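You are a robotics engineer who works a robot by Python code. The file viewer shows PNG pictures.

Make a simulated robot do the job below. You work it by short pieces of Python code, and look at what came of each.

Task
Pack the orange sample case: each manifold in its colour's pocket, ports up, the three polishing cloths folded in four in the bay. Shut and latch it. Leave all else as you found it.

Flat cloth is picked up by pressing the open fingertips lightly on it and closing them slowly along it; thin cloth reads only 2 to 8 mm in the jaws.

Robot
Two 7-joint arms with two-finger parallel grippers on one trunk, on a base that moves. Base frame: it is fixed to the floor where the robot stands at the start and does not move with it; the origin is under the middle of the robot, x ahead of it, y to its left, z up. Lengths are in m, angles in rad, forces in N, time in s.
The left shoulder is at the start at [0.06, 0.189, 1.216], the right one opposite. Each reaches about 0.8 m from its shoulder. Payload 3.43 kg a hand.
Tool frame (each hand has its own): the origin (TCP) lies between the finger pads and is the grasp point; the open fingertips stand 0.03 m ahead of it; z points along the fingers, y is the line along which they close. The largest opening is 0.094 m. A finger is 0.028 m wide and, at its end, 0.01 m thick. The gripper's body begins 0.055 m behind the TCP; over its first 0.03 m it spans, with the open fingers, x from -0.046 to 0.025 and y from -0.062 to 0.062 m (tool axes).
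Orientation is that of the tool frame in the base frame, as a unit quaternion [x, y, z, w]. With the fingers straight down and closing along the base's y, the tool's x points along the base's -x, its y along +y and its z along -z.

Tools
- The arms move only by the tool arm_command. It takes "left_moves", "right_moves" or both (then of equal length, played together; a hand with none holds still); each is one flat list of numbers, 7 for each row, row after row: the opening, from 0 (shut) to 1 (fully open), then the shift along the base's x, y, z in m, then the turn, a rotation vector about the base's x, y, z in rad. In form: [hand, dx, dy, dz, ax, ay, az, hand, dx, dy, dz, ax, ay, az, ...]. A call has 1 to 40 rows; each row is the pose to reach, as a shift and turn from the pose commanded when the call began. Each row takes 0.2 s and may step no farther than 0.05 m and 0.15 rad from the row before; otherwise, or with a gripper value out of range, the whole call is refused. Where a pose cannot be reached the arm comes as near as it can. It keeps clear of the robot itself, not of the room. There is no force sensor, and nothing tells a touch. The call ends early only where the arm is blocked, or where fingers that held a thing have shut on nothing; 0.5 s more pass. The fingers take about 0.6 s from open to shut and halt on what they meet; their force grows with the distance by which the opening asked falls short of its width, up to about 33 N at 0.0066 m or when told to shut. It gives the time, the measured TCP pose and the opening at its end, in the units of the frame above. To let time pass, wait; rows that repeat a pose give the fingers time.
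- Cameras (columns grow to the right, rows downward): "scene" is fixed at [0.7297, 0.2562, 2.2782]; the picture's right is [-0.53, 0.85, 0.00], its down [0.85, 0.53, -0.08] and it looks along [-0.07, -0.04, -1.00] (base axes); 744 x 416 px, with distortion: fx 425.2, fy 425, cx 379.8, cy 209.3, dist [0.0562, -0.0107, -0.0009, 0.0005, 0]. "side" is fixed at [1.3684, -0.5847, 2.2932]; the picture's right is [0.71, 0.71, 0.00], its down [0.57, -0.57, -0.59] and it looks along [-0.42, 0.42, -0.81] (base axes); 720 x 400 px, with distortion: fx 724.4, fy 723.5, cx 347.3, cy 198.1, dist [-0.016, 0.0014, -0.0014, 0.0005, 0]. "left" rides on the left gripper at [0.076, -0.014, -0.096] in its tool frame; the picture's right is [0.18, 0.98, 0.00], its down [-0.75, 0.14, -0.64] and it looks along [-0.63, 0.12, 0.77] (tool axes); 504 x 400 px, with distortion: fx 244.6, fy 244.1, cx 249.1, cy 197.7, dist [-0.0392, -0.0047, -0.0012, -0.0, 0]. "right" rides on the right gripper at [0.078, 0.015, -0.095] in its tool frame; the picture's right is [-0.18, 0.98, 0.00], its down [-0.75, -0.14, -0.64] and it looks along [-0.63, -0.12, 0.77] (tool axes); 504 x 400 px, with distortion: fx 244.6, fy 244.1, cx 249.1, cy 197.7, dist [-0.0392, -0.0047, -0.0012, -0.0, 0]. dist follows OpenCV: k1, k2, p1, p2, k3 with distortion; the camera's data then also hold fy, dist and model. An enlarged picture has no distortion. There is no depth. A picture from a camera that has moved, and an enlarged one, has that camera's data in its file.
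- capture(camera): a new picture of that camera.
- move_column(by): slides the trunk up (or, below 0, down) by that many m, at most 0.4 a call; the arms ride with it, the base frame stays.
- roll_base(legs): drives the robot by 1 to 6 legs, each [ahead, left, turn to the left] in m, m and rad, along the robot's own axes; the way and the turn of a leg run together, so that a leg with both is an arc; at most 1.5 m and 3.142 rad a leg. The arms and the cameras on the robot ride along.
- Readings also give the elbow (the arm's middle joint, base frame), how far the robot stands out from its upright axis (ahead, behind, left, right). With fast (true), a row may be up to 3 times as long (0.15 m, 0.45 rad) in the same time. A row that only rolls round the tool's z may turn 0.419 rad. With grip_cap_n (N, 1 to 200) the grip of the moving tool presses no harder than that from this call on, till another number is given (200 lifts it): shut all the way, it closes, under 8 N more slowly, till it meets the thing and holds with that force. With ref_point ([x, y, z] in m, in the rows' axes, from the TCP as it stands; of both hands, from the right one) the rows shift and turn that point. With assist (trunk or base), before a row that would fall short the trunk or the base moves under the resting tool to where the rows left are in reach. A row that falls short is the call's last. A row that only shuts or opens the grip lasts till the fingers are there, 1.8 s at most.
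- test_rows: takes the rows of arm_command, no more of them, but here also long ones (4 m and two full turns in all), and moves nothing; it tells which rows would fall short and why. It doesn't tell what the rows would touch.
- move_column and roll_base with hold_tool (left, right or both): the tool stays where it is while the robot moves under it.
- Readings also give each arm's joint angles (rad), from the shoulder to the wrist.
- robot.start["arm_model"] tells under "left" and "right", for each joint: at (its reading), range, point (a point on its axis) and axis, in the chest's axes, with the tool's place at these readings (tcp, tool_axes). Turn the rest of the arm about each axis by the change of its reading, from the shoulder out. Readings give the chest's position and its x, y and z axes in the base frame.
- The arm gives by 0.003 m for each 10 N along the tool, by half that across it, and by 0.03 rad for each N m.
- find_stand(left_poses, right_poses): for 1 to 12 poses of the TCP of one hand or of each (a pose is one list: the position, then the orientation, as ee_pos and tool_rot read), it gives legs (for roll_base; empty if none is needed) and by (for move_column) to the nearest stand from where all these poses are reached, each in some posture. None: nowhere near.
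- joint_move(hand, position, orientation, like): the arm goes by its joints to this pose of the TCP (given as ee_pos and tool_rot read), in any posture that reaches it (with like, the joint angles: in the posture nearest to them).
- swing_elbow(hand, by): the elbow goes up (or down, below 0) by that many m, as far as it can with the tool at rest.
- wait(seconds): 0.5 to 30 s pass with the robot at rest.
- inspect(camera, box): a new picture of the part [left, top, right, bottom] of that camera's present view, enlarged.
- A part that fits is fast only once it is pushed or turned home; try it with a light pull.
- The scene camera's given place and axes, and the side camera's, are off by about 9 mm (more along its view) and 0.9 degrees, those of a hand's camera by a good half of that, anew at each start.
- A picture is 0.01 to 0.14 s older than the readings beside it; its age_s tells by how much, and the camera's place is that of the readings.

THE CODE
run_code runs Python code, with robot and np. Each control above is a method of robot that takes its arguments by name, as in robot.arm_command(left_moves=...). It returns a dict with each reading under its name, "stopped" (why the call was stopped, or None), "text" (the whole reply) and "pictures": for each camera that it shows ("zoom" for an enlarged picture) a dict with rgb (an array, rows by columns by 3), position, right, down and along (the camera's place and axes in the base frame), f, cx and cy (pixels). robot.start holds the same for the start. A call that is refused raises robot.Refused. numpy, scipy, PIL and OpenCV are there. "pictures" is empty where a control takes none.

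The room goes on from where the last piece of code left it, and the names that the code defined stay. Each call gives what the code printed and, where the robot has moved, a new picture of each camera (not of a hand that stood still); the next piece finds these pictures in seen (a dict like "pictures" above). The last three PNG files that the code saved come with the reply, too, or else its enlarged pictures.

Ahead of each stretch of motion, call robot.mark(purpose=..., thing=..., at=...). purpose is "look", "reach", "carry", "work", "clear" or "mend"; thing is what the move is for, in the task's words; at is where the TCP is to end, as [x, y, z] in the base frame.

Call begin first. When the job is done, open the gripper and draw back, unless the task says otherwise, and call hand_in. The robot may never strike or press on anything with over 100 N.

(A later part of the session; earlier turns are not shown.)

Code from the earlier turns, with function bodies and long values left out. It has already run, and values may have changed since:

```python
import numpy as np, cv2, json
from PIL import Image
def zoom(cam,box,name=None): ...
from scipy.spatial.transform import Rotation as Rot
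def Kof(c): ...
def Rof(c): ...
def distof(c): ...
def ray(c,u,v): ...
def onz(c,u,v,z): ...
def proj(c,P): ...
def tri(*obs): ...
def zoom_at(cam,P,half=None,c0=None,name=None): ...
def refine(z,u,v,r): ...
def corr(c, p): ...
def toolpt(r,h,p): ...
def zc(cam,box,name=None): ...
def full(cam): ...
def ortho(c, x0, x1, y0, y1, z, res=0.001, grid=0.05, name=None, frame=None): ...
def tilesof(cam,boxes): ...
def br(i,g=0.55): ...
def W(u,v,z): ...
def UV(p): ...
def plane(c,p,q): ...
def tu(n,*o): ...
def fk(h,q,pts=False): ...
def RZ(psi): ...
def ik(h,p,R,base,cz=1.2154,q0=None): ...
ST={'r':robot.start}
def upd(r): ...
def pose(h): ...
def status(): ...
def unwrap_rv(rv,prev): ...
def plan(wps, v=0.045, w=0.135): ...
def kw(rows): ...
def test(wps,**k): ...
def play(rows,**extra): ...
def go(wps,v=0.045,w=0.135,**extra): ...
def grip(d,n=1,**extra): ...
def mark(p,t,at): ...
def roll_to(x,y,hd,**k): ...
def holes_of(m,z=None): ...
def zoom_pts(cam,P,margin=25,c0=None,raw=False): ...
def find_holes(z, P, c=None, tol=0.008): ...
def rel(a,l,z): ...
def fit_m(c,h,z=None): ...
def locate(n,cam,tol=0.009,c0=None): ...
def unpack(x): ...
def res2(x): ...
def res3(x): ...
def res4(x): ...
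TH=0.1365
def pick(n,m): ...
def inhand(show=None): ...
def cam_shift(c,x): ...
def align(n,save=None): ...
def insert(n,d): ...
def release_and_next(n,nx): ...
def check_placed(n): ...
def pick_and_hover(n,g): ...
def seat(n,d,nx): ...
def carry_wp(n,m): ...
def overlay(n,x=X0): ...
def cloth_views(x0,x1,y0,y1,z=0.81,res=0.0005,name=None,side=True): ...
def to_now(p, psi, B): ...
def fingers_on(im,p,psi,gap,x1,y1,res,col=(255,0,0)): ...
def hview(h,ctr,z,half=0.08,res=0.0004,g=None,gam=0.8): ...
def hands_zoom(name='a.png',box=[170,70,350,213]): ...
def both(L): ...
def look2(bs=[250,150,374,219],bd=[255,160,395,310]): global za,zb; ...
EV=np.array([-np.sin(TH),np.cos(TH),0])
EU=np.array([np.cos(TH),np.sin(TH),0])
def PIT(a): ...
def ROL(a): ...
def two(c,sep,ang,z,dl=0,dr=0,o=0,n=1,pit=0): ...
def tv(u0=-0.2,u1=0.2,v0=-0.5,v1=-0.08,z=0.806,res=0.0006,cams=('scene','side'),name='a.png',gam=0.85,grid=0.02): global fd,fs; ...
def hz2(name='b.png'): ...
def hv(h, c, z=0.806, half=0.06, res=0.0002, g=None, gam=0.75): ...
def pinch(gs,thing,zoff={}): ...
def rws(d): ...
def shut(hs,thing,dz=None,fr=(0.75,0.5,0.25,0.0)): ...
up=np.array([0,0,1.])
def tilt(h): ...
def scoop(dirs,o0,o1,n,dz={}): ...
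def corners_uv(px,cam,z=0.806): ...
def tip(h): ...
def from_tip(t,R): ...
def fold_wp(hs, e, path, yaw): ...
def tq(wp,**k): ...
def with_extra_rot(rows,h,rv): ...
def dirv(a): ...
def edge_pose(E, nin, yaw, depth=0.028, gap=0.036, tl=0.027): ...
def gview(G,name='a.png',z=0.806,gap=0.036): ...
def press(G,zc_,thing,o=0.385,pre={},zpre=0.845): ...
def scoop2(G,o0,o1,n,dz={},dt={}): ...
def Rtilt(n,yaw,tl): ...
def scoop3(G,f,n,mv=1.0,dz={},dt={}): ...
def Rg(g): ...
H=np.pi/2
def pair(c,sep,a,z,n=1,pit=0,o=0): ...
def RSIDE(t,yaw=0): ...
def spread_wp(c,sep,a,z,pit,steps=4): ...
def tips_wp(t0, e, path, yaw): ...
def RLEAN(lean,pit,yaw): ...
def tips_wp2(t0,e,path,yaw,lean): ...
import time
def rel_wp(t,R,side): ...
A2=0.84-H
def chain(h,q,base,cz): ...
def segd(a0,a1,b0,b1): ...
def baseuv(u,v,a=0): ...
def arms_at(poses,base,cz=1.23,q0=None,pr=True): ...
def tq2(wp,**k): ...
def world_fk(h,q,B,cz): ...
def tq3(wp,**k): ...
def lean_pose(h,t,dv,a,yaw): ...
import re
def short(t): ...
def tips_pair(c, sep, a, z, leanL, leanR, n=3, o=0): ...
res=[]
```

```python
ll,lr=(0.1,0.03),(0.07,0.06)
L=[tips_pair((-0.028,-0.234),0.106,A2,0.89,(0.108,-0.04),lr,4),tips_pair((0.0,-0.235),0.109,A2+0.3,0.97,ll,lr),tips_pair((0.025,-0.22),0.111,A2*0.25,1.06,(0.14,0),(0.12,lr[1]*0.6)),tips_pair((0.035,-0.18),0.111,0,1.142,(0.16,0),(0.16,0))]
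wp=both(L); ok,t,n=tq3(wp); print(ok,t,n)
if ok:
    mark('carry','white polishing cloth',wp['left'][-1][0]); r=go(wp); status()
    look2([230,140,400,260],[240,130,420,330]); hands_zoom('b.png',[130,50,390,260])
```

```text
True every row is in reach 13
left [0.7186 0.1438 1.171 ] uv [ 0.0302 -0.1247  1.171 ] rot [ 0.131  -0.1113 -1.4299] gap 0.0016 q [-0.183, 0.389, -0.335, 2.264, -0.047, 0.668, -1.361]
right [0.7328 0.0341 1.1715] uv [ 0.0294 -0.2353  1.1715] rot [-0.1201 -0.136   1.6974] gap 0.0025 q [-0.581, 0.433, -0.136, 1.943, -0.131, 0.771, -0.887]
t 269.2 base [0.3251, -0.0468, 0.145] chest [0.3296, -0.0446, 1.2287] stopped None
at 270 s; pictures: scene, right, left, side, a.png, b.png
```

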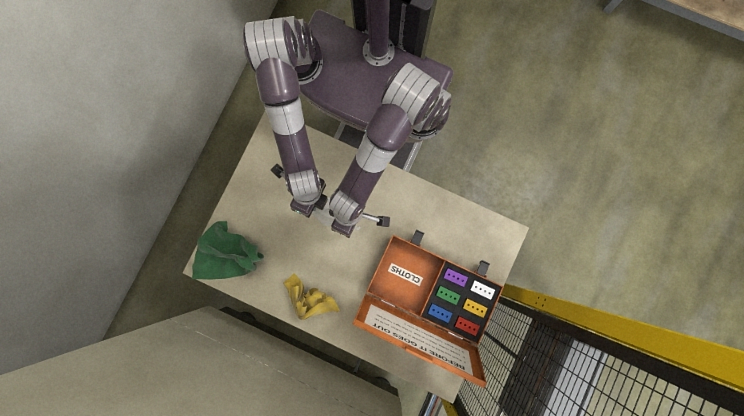

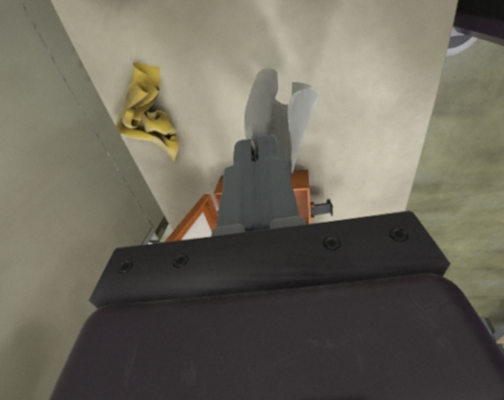

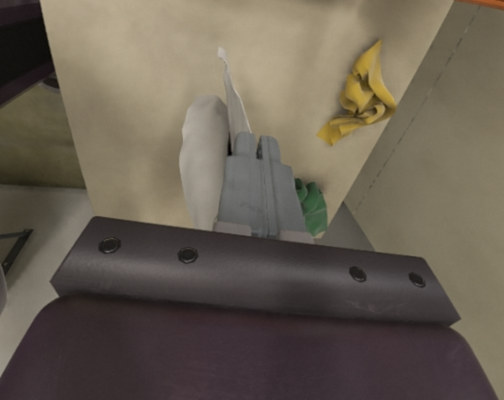

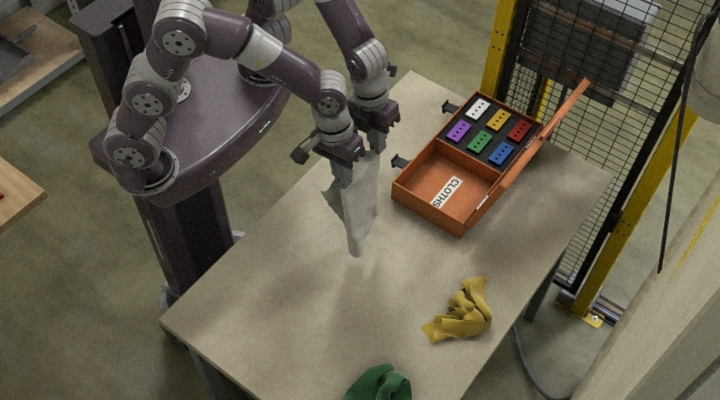

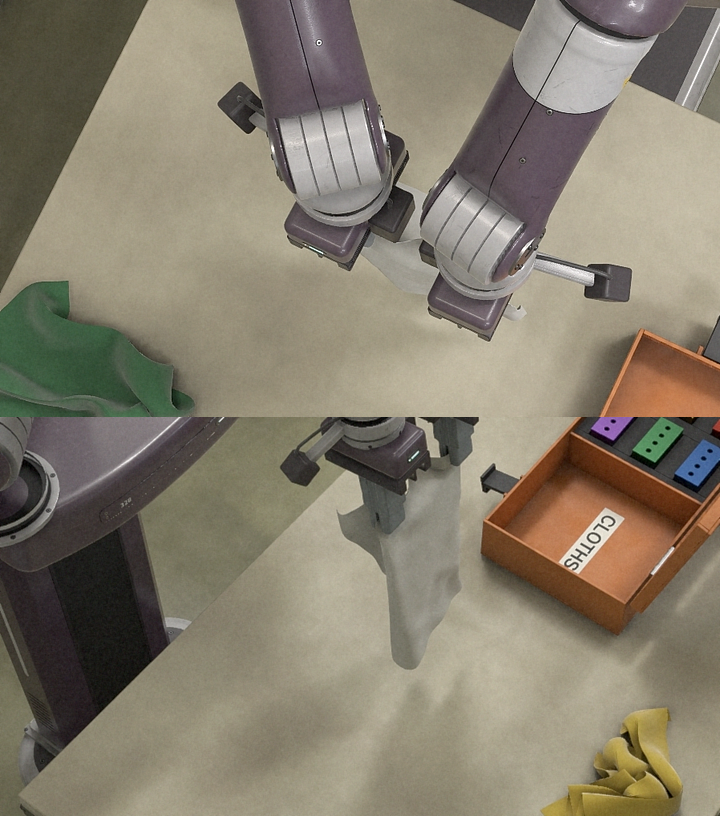

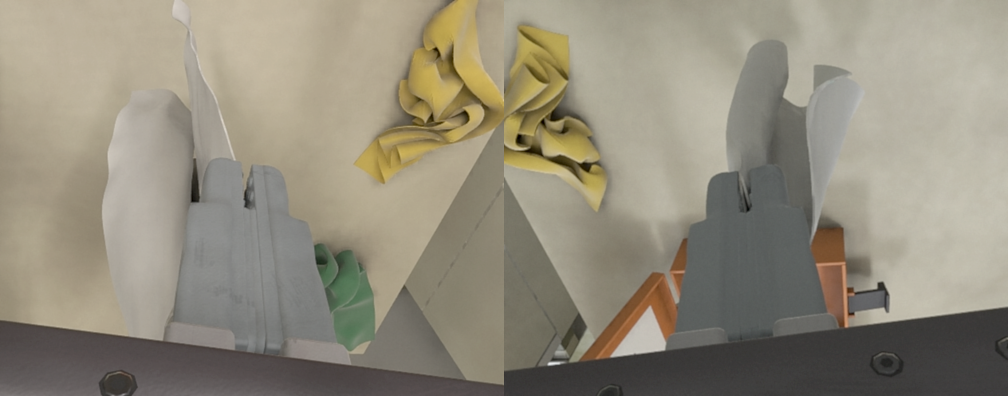

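```python
zs=zc('side',[280,140,420,270]); zl=zc('left',[160,30,290,240]); zr_=zc('right',[220,50,340,190])
Image.fromarray(br(zs['rgb'],0.85)).save('a.png'); Image.fromarray(br(np.hstack([zl['rgb'],zr_['rgb']]),0.8)).save('b.png'); print(zs['rgb'].shape,zl['rgb'].shape)
```

```text
(399, 720, 3) (396, 504, 3)
at 272 s; pictures: a.png, b.png
```

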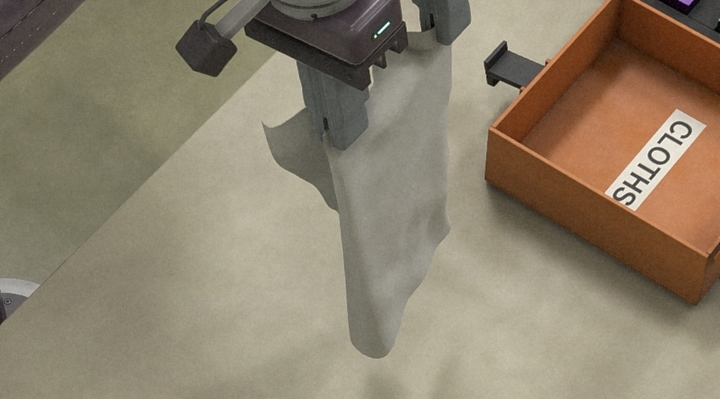

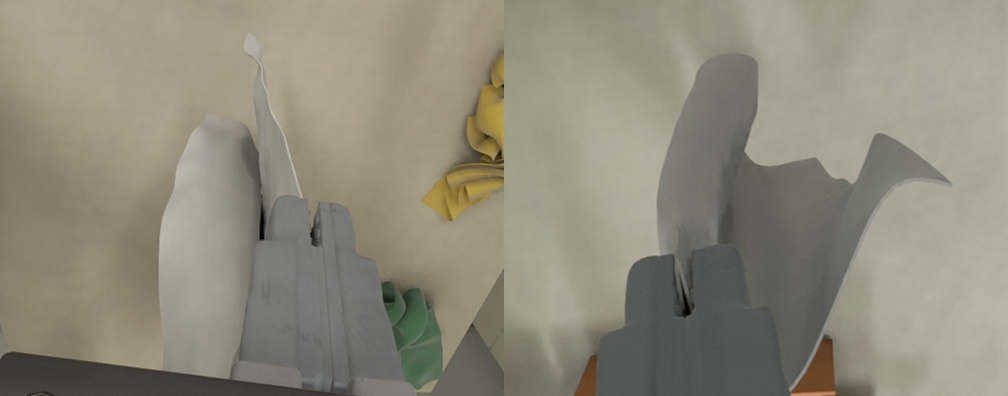

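```python
time.sleep(1.0)
zs=zc('side',[280,140,420,270]); zl=zc('left',[140,30,300,240]); zr_=zc('right',[210,40,370,200]); zo=zc('scene',[285,180,385,236])
Image.fromarray(br(np.vstack([zs['rgb'],zo['rgb'][:,:720]]),0.85)).save('a.png'); Image.fromarray(br(np.hstack([zl['rgb'],zr_['rgb']]),0.8)).save('b.png')
```

```text
at 272 s; pictures: a.png, b.png
```

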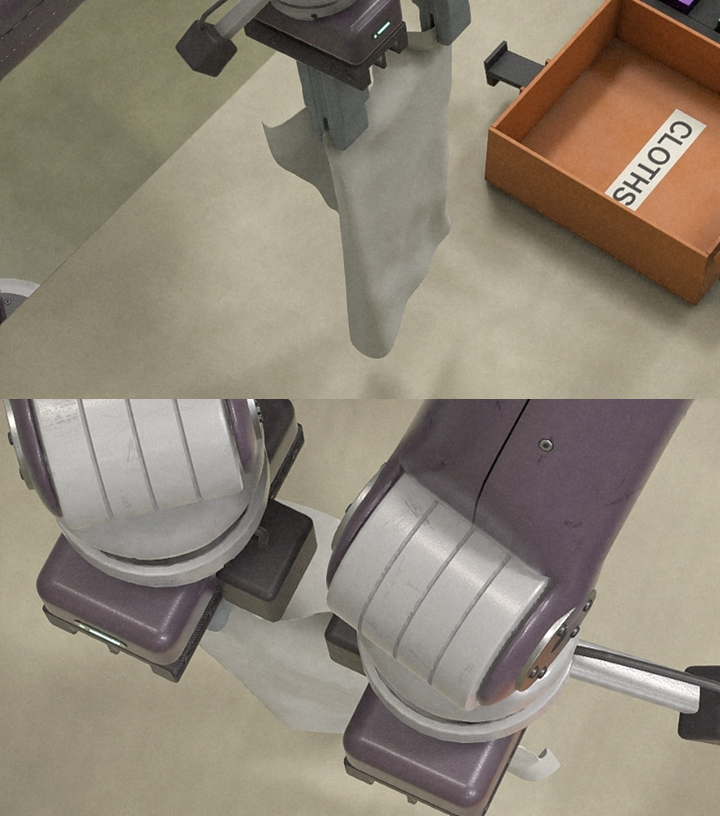

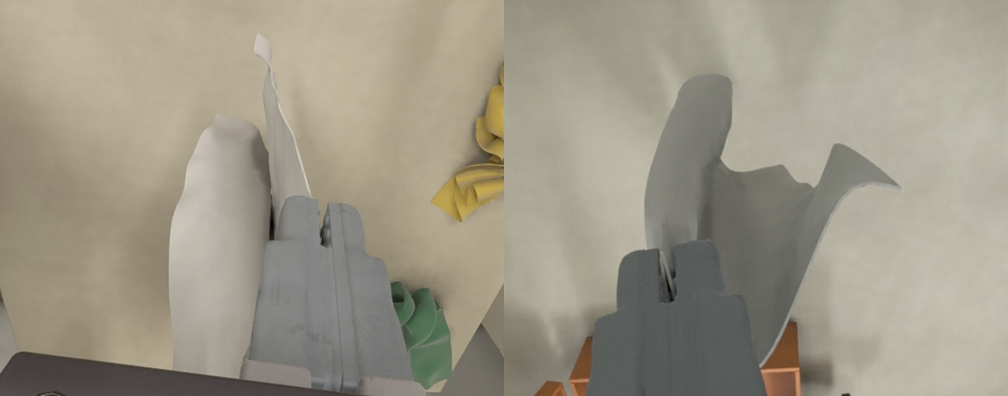

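```python
tu('B',(zs,263,122),(zr_,396,188))
tu('bend',(zs,277,162),(zr_,334,144))
tu('fold bottom',(zs,375,357),(zr_,205,75))
tu('far corner A2',(zo,555,770-399),(zl,260,34))
tu('far corner A2 b',(zs,450,228),(zl,260,34))
print(UV(zr_['position']),UV(zl['position']),UV(zs['position']))
for z in (0.88,0.9,0.95,1.0): print(z,[np.round(UV(onz(zr_,*p,z)),3) for p in [(220,160),(278,166),(310,186),(334,144)]],np.round(UV(onz(zl,220,115,z)),3))
```

```text
B [-0.0231 -0.2509  1.1221] [0.0003, 0.0003]
bend [-0.01   -0.2535  1.0908] [0.0002, 0.0002]
fold bottom [ 0.0548 -0.2307  0.8712] [0.003, 0.003]
far corner A2 [ 0.0335 -0.1062  0.8908] [0.0004, 0.0004]
far corner A2 b [ 0.0355 -0.1061  0.8845] [0.0014, 0.0014]
[ 0.0016 -0.3152  1.2762] [-0.0049 -0.0505  1.2664] [ 0.575  -0.9349  2.2975]
0.88 [array([ 0.049, -0.183,  0.88 ]), array([ 0.012, -0.174,  0.88 ]), array([-0.008, -0.158,  0.88 ]), array([-0.023, -0.184,  0.88 ])] [ 0.01  -0.169  0.88 ]
0.9 [array([ 0.047, -0.19 ,  0.9  ]), array([ 0.011, -0.181,  0.9  ]), array([-0.008, -0.166,  0.9  ]), array([-0.022, -0.19 ,  0.9  ])] [ 0.01  -0.163  0.9  ]
0.95 [array([ 0.041, -0.207,  0.95 ]), array([ 0.01 , -0.199,  0.95 ]), array([-0.006, -0.186,  0.95 ]), array([-0.019, -0.207,  0.95 ])] [ 0.008 -0.147  0.95 ]
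1.0 [array([ 0.035, -0.223,  1.   ]), array([ 0.009, -0.217,  1.   ]), array([-0.005, -0.206,  1.   ]), array([-0.016, -0.224,  1.   ])] [ 0.006 -0.132  1.   ]
at 272 s; pictures: none, as the robot has not moved
```

```python
def rigid_wp(Rw,c,shift=np.zeros(3),steps=3,n=2,hs=('left','right')):
    out={}
    for h in hs:
        p,R=pose(h); L=[]
        for s in np.linspace(0,1,steps+1)[1:]:
            Q=Rot.from_rotvec(Rw.as_rotvec()*s); L.append((c+Q.apply(p-c)+s*shift,Q*R,None,n))
        out[h]=L
    return out
wp=rigid_wp(ROL(-0.5),tip('right'),shift=-0.05*EV+0.01*up)
ok,t,n=tq3(wp); print(ok,t,n)
if ok:
    mark('mend','white polishing cloth',wp['left'][-1][0]); r=go(wp); time.sleep(2); status()
    zs=zc('side',[250,140,420,300]); zl=zc('left',[120,10,380,240]); zr_=zc('right',[140,10,400,240]); zo=zc('scene',[260,170,385,240])
    Image.fromarray(br(np.vstack([zs['rgb'],zo['rgb'][:,:720]]),0.85)).save('a.png'); Image.fromarray(br(np.hstack([zl['rgb'],zr_['rgb']]),0.8)).save('b.png')
```

```text
False right hand would fall short: row 4, 5, 6 (row 4: joint 6 at its end (1 is at the shoulder); short by 0.007 m and 0.105 rad; the last pose is in reach with the trunk moved by -0.1 m; with assist the robot looks for a place from which the rows are in reach) 6
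at 272 s; pictures: scene, side
```

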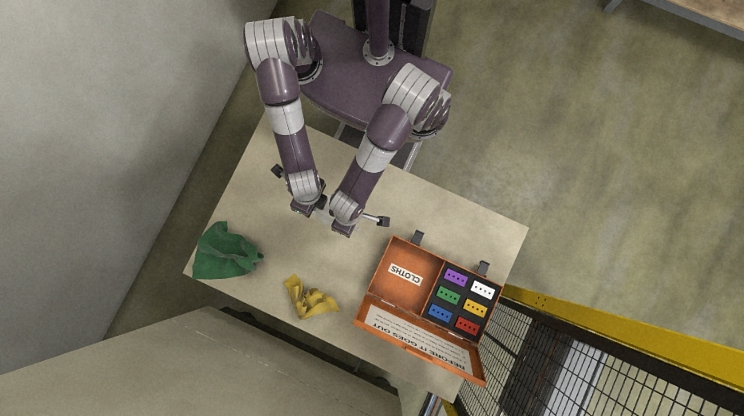

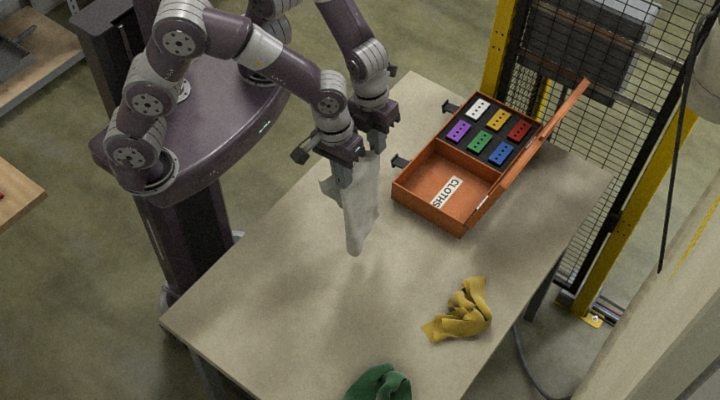

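```python
cands=[]
for sh in [(-0.02,-0.12,-0.02),(-0.04,-0.14,-0.03),(-0.04,-0.18,-0.035)]:
    wp=rigid_wp(ROL(-0.5),tip('right'),shift=sh[0]*EU+sh[1]*EV+sh[2]*up)
    ok,t,n=tq3(wp); print(sh,ok,short(t),n); arms_at({h:wp[h][-1][:2] for h in wp},ST['r']['robot x, y, heading']); cands.append((ok,wp))
```

```text
(-0.02, -0.12, -0.02) True every row is in reach 6
   left [-0.25  0.5  -0.1   2.3   1.28  0.46 -2.47] err 0.0000 elbow [-0.164 -0.113  1.502]
   right [-0.59  0.53 -0.21  2.13 -0.63  0.95 -0.58] err 0.0026 elbow [-0.192 -0.359  1.508]
   elbow dist 0.248 forearm dist 0.107
(-0.04, -0.14, -0.03) True every row is in reach 6
   left [-0.33  0.13  0.56  1.97  1.26  0.43 -2.37] err 0.0000 elbow [-0.188 -0.119  1.488]
   right [-0.57  0.39 -0.02  2.14 -0.67  0.9  -0.53] err 0.0000 elbow [-0.201 -0.367  1.513]
   elbow dist 0.249 forearm dist 0.107
(-0.04, -0.18, -0.035) True every row is in reach 6
   left [-0.45  0.13  0.64  1.86  1.25  0.39 -2.25] err 0.0000 elbow [-0.188 -0.139  1.477]
   right [-0.47  0.34  0.02  2.21 -0.74  0.82 -0.55] err 0.0000 elbow [-0.201 -0.385  1.517]
   elbow dist 0.250 forearm dist 0.108
at 272 s; pictures: scene, side
```

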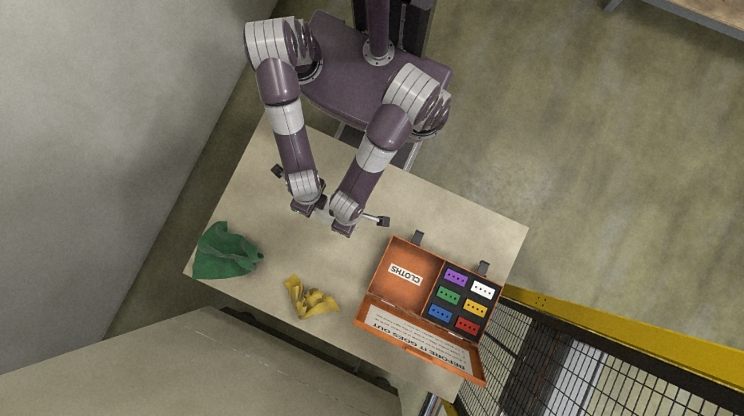

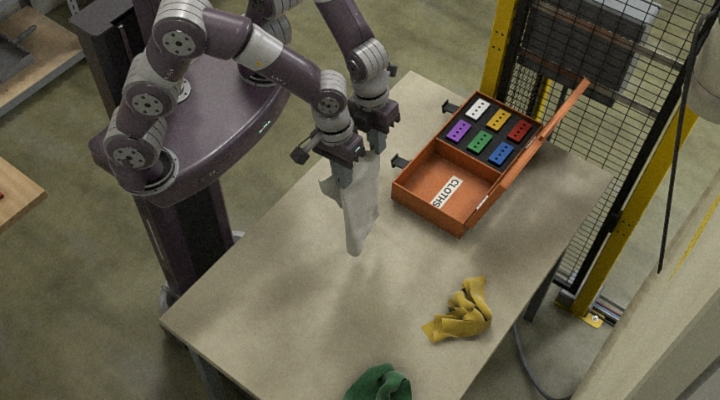

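```python
wp=rigid_wp(ROL(-0.5),tip('right'),shift=-0.035*EU-0.135*EV-0.02*up)
ok,t,n=tq3(wp); print(ok,t,n)
def air_look(bs=[230,170,420,340],bo=[240,160,365,230],bl=[120,10,380,240],brr=[140,10,400,240]):
    global zs,zl,zr_,zo
    zs=zc('side',bs); zl=zc('left',bl); zr_=zc('right',brr); zo=zc('scene',bo)
    Image.fromarray(br(np.vstack([zs['rgb'],zo['rgb'][:,:720]]),0.85)).save('a.png'); Image.fromarray(br(np.hstack([zl['rgb'],zr_['rgb']]),0.8)).save('b.png')
if ok:
    mark('mend','white polishing cloth',wp['left'][-1][0]); r=go(wp); time.sleep(1.5); status(); air_look()
```

```text
True every row is in reach 6
left [0.7022 0.0048 1.0946] uv [-0.0049 -0.2602  1.0946] rot [-0.2304 -0.5156 -1.3625] gap 0.0016 q [-0.326, 0.506, -0.178, 2.402, 1.379, 0.421, -2.508]
right [ 0.7152 -0.0905  1.1468] uv [-0.005  -0.3564  1.1468] rot [-0.5454  0.237   1.7052] gap 0.0025 q [-0.579, 0.367, -0.028, 2.133, -0.648, 0.927, -0.56]
t 274.3 base [0.3251, -0.0468, 0.145] chest [0.3298, -0.045, 1.2287] stopped None
at 276 s; pictures: scene, right, left, side, a.png, b.png
```

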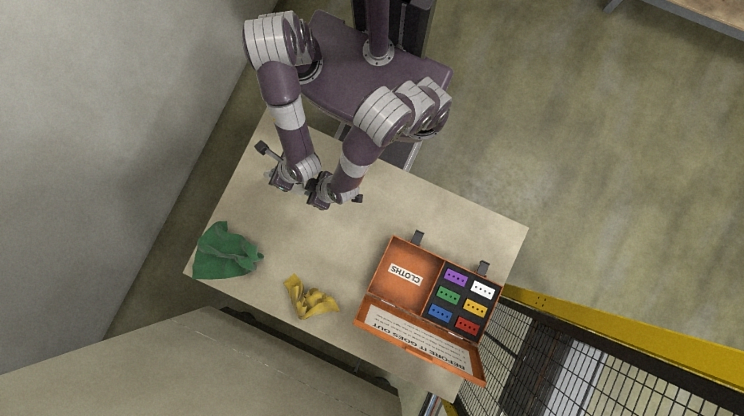

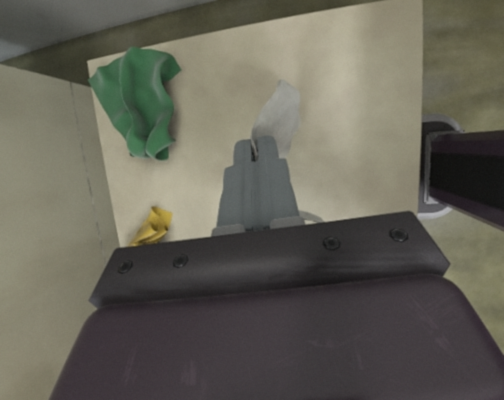

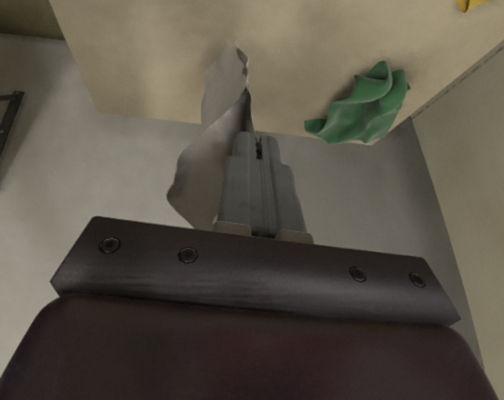

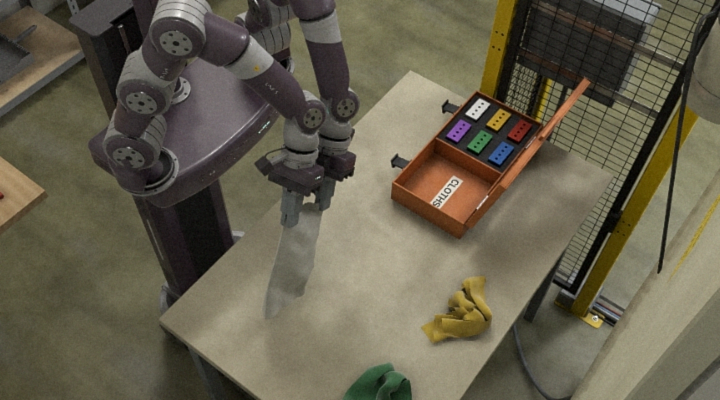

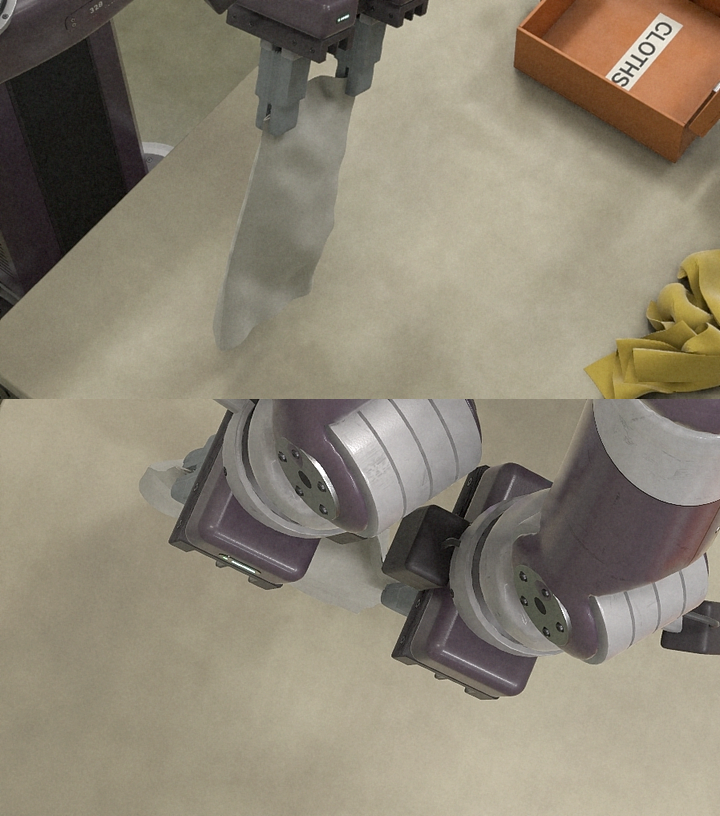

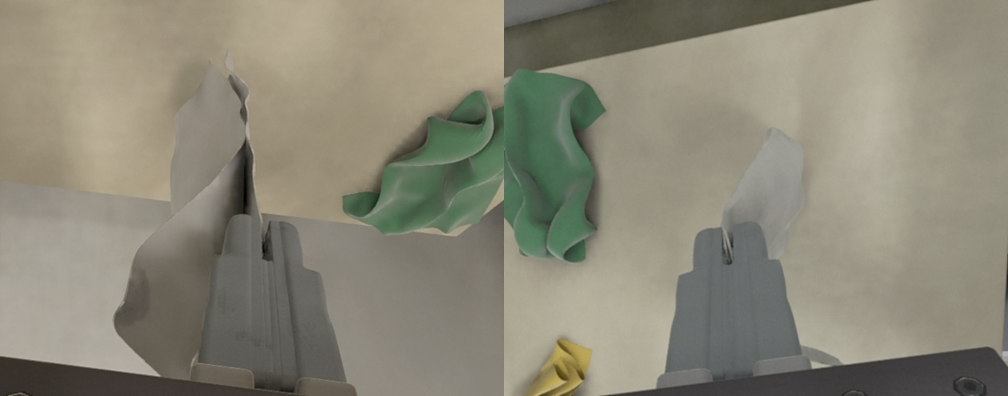

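```python
air_look(bs=[260,170,360,260],bo=[265,160,345,205],bl=[140,90,300,240],brr=[260,170,360,250])
Rl=pose('left')[1]; 
for d in (0.12,0.14,0.16,0.18):
    c=zl; 
    ray=np.array(c['along'])+np.array(c['right'])*(0)  
print({k:np.shape(v) for k,v in zl.items()})
```

```text
{'position': (3,), 'right': (3,), 'down': (3,), 'along': (3,), 'f': (), 'cx': (), 'cy': (), 'age_s': (), 'rgb': (396, 504, 3), 'cam': ()}
at 276 s; pictures: a.png, b.png
```

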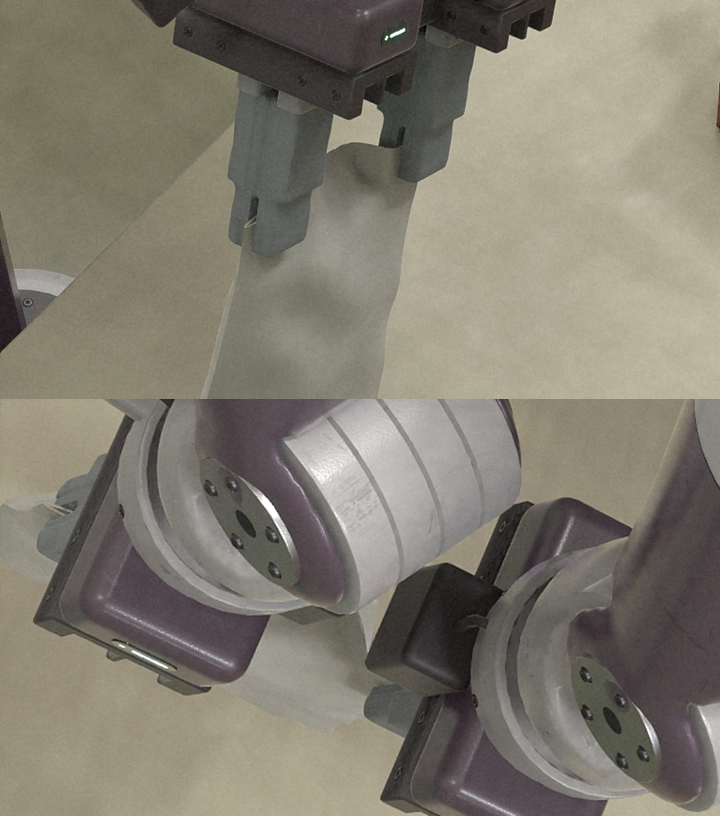

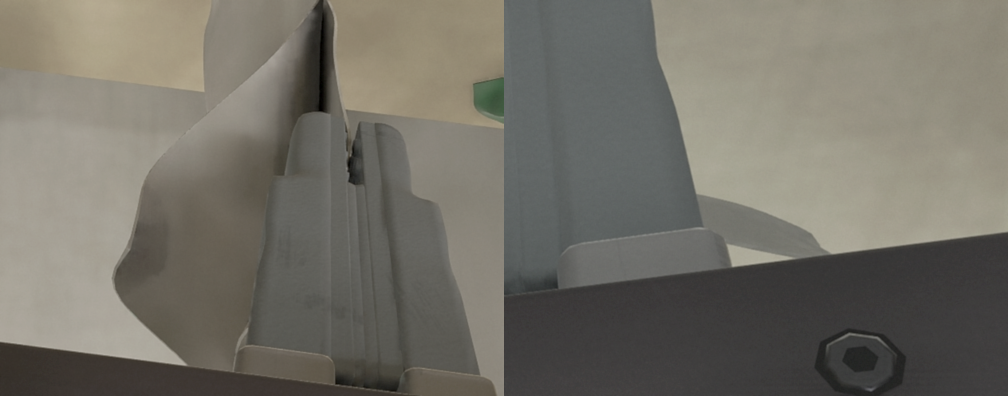

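```python
def ray(c,u,v):
    d=np.array(c['along'])+np.array(c['right'])*(u-c['cx'])/c['f']+np.array(c['down'])*(v-c['cy'])/c['f']; return np.array(c['position']),d/np.linalg.norm(d)
def in_tool(h,P): p,R=pose(h); return R.inv().apply(np.array(P)-p)
M=tip('right')
for name,px in (('B',(114,275)),('bend',(145,178)),('meet',(322,5)),('top',(185,362))):
    o,d=ray(zl,*px); print(name)
    for s in (0.12,0.14,0.16,0.18,0.2,0.22):
        P=o+s*d; print('   ',s,np.round(UV(P),3),'tool',np.round(in_tool('left',P),3),'to M %.3f'%np.linalg.norm(P-M),'in right zoom',np.round(proj(zr_,P[None])[0]))
print(np.round(in_tool('left',M),3))
```

```text
B
    0.12 [-0.048 -0.26   1.1  ] tool [-0.003 -0.042 -0.011] to M 0.122 in right zoom [378. 638.]
    0.14 [-0.05  -0.279  1.093] tool [-0.016 -0.046  0.003] to M 0.108 in right zoom [383. 506.]
    0.16 [-0.052 -0.298  1.086] tool [-0.029 -0.05   0.018] to M 0.096 in right zoom [387. 377.]
    0.18 [-0.053 -0.316  1.079] tool [-0.042 -0.054  0.033] to M 0.087 in right zoom [392. 253.]
    0.2 [-0.055 -0.335  1.072] tool [-0.055 -0.058  0.047] to M 0.082 in right zoom [396. 132.]
    0.22 [-0.056 -0.353  1.065] tool [-0.068 -0.062  0.062] to M 0.081 in right zoom [400.  15.]
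bend
    0.12 [-0.044 -0.253  1.084] tool [ 0.011 -0.039 -0.   ] to M 0.131 in right zoom [341. 618.]
    0.14 [-0.045 -0.27   1.074] tool [ 0.001 -0.043  0.016] to M 0.119 in right zoom [340. 496.]
    0.16 [-0.045 -0.288  1.064] tool [-0.01  -0.046  0.033] to M 0.110 in right zoom [339. 381.]
    0.18 [-0.046 -0.305  1.055] tool [-0.021 -0.05   0.05 ] to M 0.104 in right zoom [338. 271.]
    0.2 [-0.047 -0.323  1.045] tool [-0.031 -0.053  0.066] to M 0.101 in right zoom [337. 168.]
    0.22 [-0.048 -0.34   1.035] tool [-0.042 -0.056  0.083] to M 0.103 in right zoom [336.  70.]
meet
    0.12 [-0.015 -0.232  1.059] tool [ 0.042 -0.013  0.015] to M 0.153 in right zoom [184. 633.]
    0.14 [-0.011 -0.245  1.046] tool [ 0.036 -0.012  0.035] to M 0.147 in right zoom [165. 533.]
    0.16 [-0.007 -0.259  1.032] tool [ 0.031 -0.011  0.054] to M 0.143 in right zoom [149. 441.]
    0.18 [-0.003 -0.273  1.018] tool [ 0.026 -0.01   0.073] to M 0.142 in right zoom [133. 357.]
    0.2 [ 0.    -0.287  1.004] tool [ 0.02  -0.009  0.092] to M 0.144 in right zoom [119. 280.]
    0.22 [ 0.004 -0.301  0.99 ] tool [ 0.015 -0.008  0.111] to M 0.148 in right zoom [106. 209.]
top
    0.12 [-0.035 -0.265  1.115] tool [-0.014 -0.028 -0.02 ] to M 0.111 in right zoom [294. 661.]
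    0.14 [-0.035 -0.285  1.11 ] tool [-0.029 -0.029 -0.006] to M 0.093 in right zoom [285. 522.]
    0.16 [-0.034 -0.304  1.105] tool [-0.044 -0.031  0.007] to M 0.076 in right zoom [276. 385.]
    0.18 [-0.034 -0.323  1.101] tool [-0.058 -0.032  0.02 ] to M 0.061 in right zoom [268. 250.]
    0.2 [-0.033 -0.343  1.096] tool [-0.073 -0.033  0.034] to M 0.050 in right zoom [260. 116.]
    0.22 [-0.032 -0.362  1.091] tool [-0.088 -0.035  0.047] to M 0.044 in right zoom [251. -17.]
[-0.109  0.     0.03 ]
at 276 s; pictures: none, as the robot has not moved
```

```python
P0,R0l=pose('left')
def about_inner(g,psi,dx=0,dz=0,dy=0,n=2):
    Q=Rot.from_rotvec([0,0,psi]); c=np.array([dx,0.001+dy,dz])+Q.apply([0,-g/2,0]); return (P0+R0l.apply(c),R0l*Q,g/0.094,n)
wp={'left':[about_inner(0.016,0.3,0.004,0.002),about_inner(0.036,0.45,0.007,0.005),about_inner(0.072,0.33,0.006,0.008),about_inner(0.076,-0.04,0.0,0.008,n=3)]}
ok,t,n=tq3(wp); print(ok,t,n)
if ok:
    mark('mend','white polishing cloth',wp['left'][-1][0]); r=go(wp); status()
    air_look(bs=[250,160,370,280],bo=[255,150,355,206],bl=[110,30,390,250],brr=[160,50,400,250])
```

```text
True every row is in reach 11
left [ 0.6685 -0.008   1.0829] uv [-0.0401 -0.2683  1.0829] rot [-0.2378 -0.5062 -1.32  ] gap 0.0755 q [-0.398, 0.08, 0.527, 2.124, 1.443, 0.389, -2.466]
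right [ 0.7152 -0.0903  1.1469] uv [-0.005  -0.3562  1.1469] rot [-0.5454  0.237   1.7052] gap 0.0025 q [-0.578, 0.461, -0.216, 2.227, -0.648, 0.927, -0.56]
t 278.7 base [0.3251, -0.0468, 0.145] chest [0.3293, -0.0448, 1.2272] stopped None
at 279 s; pictures: scene, left, side, a.png, b.png
```

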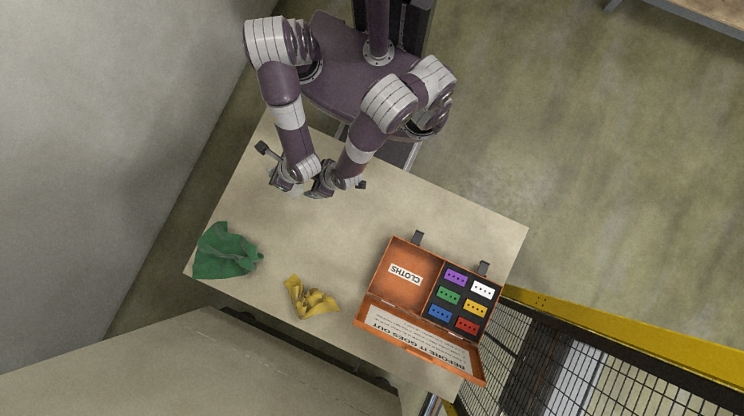

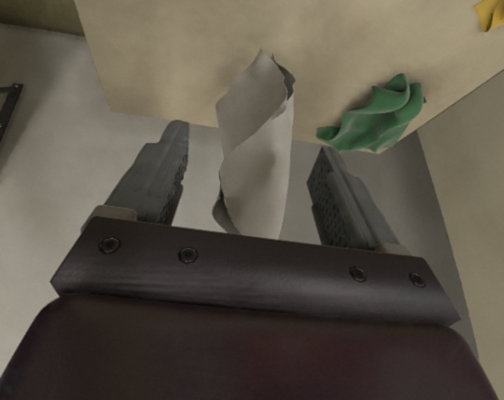

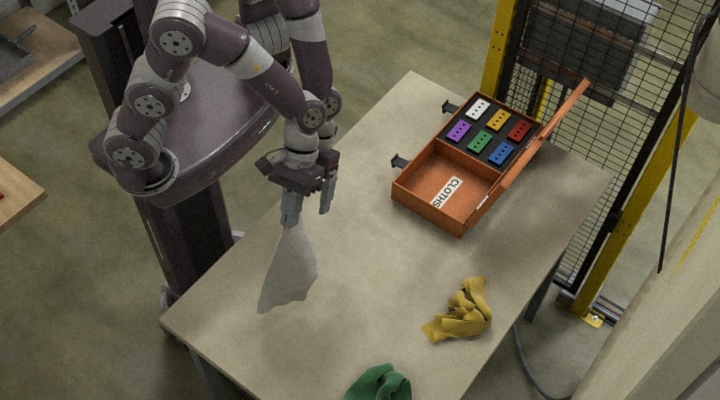

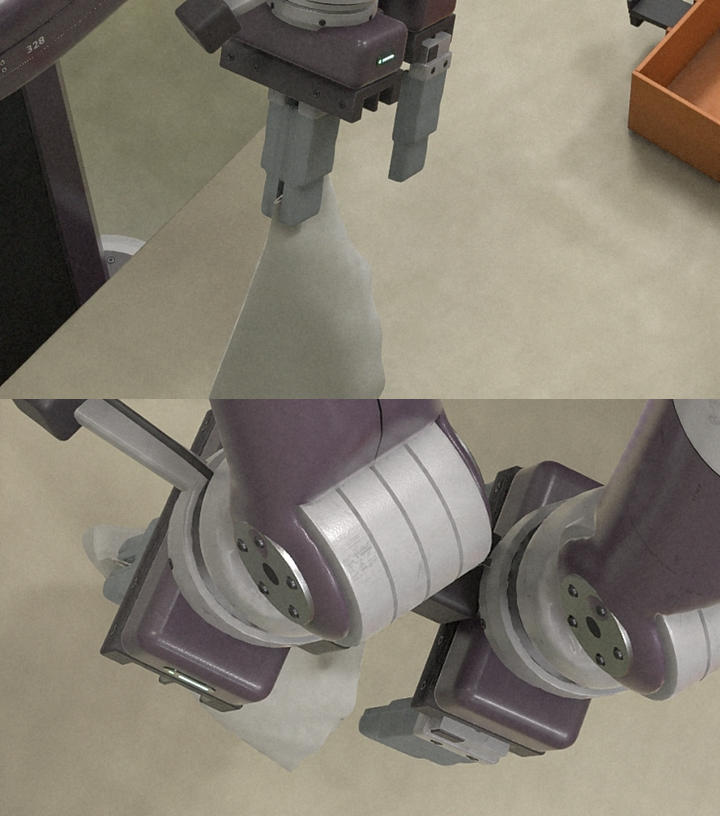

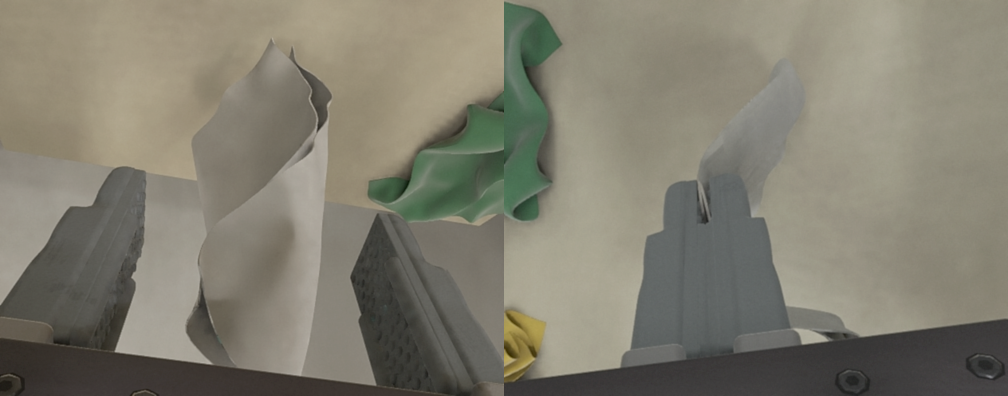

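```python
air_look(bs=[230,180,380,330],bo=[255,150,355,206],bl=[180,130,320,250],brr=[265,170,365,245])
M=tip('right')
print(np.round(in_tool('left',M),3))
```

```text
[-0.109  0.032  0.021]
at 279 s; pictures: a.png, b.png
```

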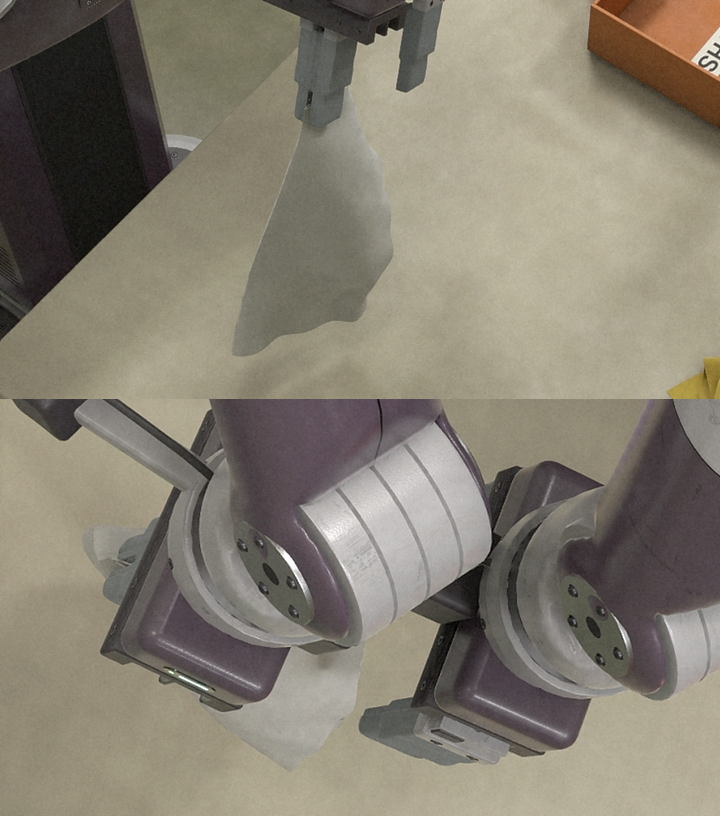

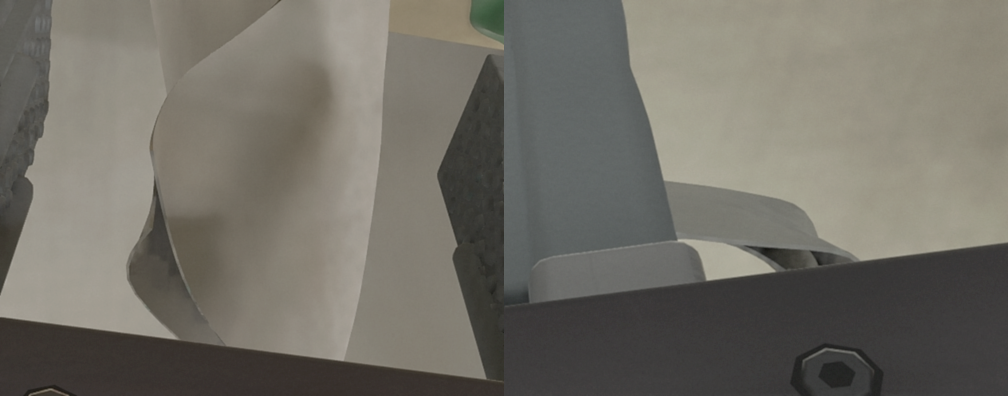

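```python
for n_,a,b in (('bend',(163,100),(296,205)),('bend2',(152,148),(308,225)),('B',(128,265),(350,260)),('B2',(160,210),(346,255))):
    P,e=tri((zl,*a),(zr_,*b)); print(n_,np.round(UV(P),3),'tool',np.round(in_tool('left',P),3),e,'to M %.3f'%np.linalg.norm(P-M))
for name,px in (('A',(153,150)),('B',(128,265)),('sil',(375,180))):
    o,d=ray(zl,*px); print(name)
    for s in (0.12,0.135,0.15,0.165,0.18):
        P=o+s*d; print('   ',s,np.round(UV(P),3),'tool',np.round(in_tool('left',P),3),'to M %.3f'%np.linalg.norm(P-M),'right',np.round(proj(zr_,P[None])[0]),'side',np.round(proj(zs,P[None])[0]),'scene',np.round(proj(zo,P[None])[0]+[0,399]))
```

```text
bend [-0.046 -0.317  1.041] tool [-0.022 -0.016  0.059] [0.002, 0.002] to M 0.107
bend2 [-0.048 -0.317  1.053] tool [-0.028 -0.017  0.047] [0.0025, 0.0025] to M 0.099
B [-0.053 -0.318  1.08 ] tool [-0.042 -0.018  0.024] [0.0023, 0.0023] to M 0.084
B2 [-0.05  -0.315  1.069] tool [-0.034 -0.016  0.033] [0.0009, 0.0009] to M 0.091
A
    0.12 [-0.059 -0.264  1.079] tool [ 0.006 -0.019 -0.002] to M 0.128 right [409. 565.] side [351.  21.] scene [487. 584.]
    0.135 [-0.057 -0.278  1.073] tool [-0.003 -0.019  0.011] to M 0.119 right [389. 472.] side [343.  38.] scene [456. 578.]
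    0.15 [-0.055 -0.291  1.066] tool [-0.012 -0.019  0.023] to M 0.110 right [370. 383.] side [335.  55.] scene [425. 571.]
    0.165 [-0.052 -0.305  1.06 ] tool [-0.02  -0.019  0.035] to M 0.104 right [352. 298.] side [327.  72.] scene [395. 565.]
    0.18 [-0.05  -0.318  1.054] tool [-0.029 -0.019  0.047] to M 0.099 right [334. 216.] side [318.  90.] scene [365. 559.]
B
    0.12 [-0.061 -0.271  1.095] tool [-0.008 -0.02  -0.013] to M 0.119 right [441. 581.] side [342.  13.] scene [468. 564.]
    0.135 [-0.059 -0.285  1.091] tool [-0.018 -0.02  -0.002] to M 0.108 right [422. 480.] side [333.  29.] scene [434. 555.]
    0.15 [-0.057 -0.3    1.086] tool [-0.028 -0.02   0.009] to M 0.097 right [404. 382.] side [323.  46.] scene [400. 546.]
    0.165 [-0.055 -0.314  1.082] tool [-0.039 -0.02   0.02 ] to M 0.088 right [386. 286.] side [314.  62.] scene [367. 538.]
    0.18 [-0.053 -0.328  1.077] tool [-0.049 -0.02   0.031] to M 0.081 right [369. 192.] side [305.  78.] scene [334. 529.]
sil
    0.12 [-0.027 -0.256  1.085] tool [ 0.009  0.014 -0.005] to M 0.123 right [214. 614.] side [388.  31.] scene [468. 664.]
    0.135 [-0.021 -0.269  1.079] tool [0.001 0.018 0.007] to M 0.112 right [175. 528.] side [385.  49.] scene [434. 668.]
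    0.15 [-0.015 -0.281  1.073] tool [-0.007  0.022  0.019] to M 0.102 right [138. 447.] side [381.  67.] scene [401. 671.]
    0.165 [-0.009 -0.293  1.067] tool [-0.016  0.026  0.03 ] to M 0.094 right [103. 368.] side [378.  86.] scene [368. 674.]
    0.18 [-0.002 -0.306  1.061] tool [-0.024  0.031  0.042] to M 0.088 right [ 68. 293.] side [374. 104.] scene [335. 677.]
at 279 s; pictures: none, as the robot has not moved
```

```python
def tipR(h,u,v,z,R,o=None,n=1): return (from_tip(W(u,v,z),R),R,o,n)
def lean(du,dv): return Rot.from_rotvec(-np.cross(up,du*EU+dv*EV))
pl,Rl=pose('left'); pr,Rr=pose('right'); Z=lambda a: Rot.from_rotvec([0,0,a])
print(UV(tip('right')))
wl=[(pl+0.09*EV+0.005*EU,Rl,0.8,3),tipR('left',0.0,-0.06,1.03,lean(0.12,-0.2)*RZ(TH-1.0),0.75,3),tipR('left',0.03,0.06,0.99,lean(0.05,0)*RZ(TH-0.5),0.7,3)]
wr=[(pr,Rr,0,3),tipR('right',0.02,-0.29,1.122,Z(0.7)*Rr,0,5),tipR('right',0.05,-0.13,1.118,Z(H)*Rr,0,6)]
wr+=[tipR('right',0.05,-0.2,1.06,lean(0.48,0.16)*RZ(TH+np.pi),0,3),tipR('right',0.05,-0.275,0.995,lean(0.45,0.16)*RZ(TH+np.pi),0,3),tipR('right',0.06,-0.33,0.945,lean(0.42,0.16)*RZ(TH+np.pi),0,2)]
wl+=[wl[-1][:3]+(1,)]*3
wp={'left':wl,'right':wr}; ok,t,n=tq3(wp); print(ok,short(t),n)
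if ok:
    mark('mend','white polishing cloth',wr[-1][0]); r=go(wp); status()
    air_look(bs=[240,180,420,340],bo=[240,150,390,235],bl=[0,0,503,399],brr=[60,0,440,300])
```

```text
[-0.0002 -0.3703  1.1209]
True every row is in reach 26
left [0.6918 0.3274 1.0202] uv [0.0286 0.0608 1.0202] rot [ 0.0121 -0.0483 -0.37  ] gap 0.0665 q [0.354, 0.593, 0.126, 1.986, 0.054, 0.389, -0.922]
right [ 0.7642 -0.0617  0.9724] uv [ 0.0474 -0.3345  0.9724] rot [ 0.607   0.2779 -2.9386] gap 0.0025 q [-0.269, -0.178, 1.571, 1.246, -2.58, -0.065, -0.272]
t 284.6 base [0.3251, -0.0468, 0.145] chest [0.3292, -0.0444, 1.2278] stopped None
at 285 s; pictures: scene, right, left, side, a.png, b.png
```

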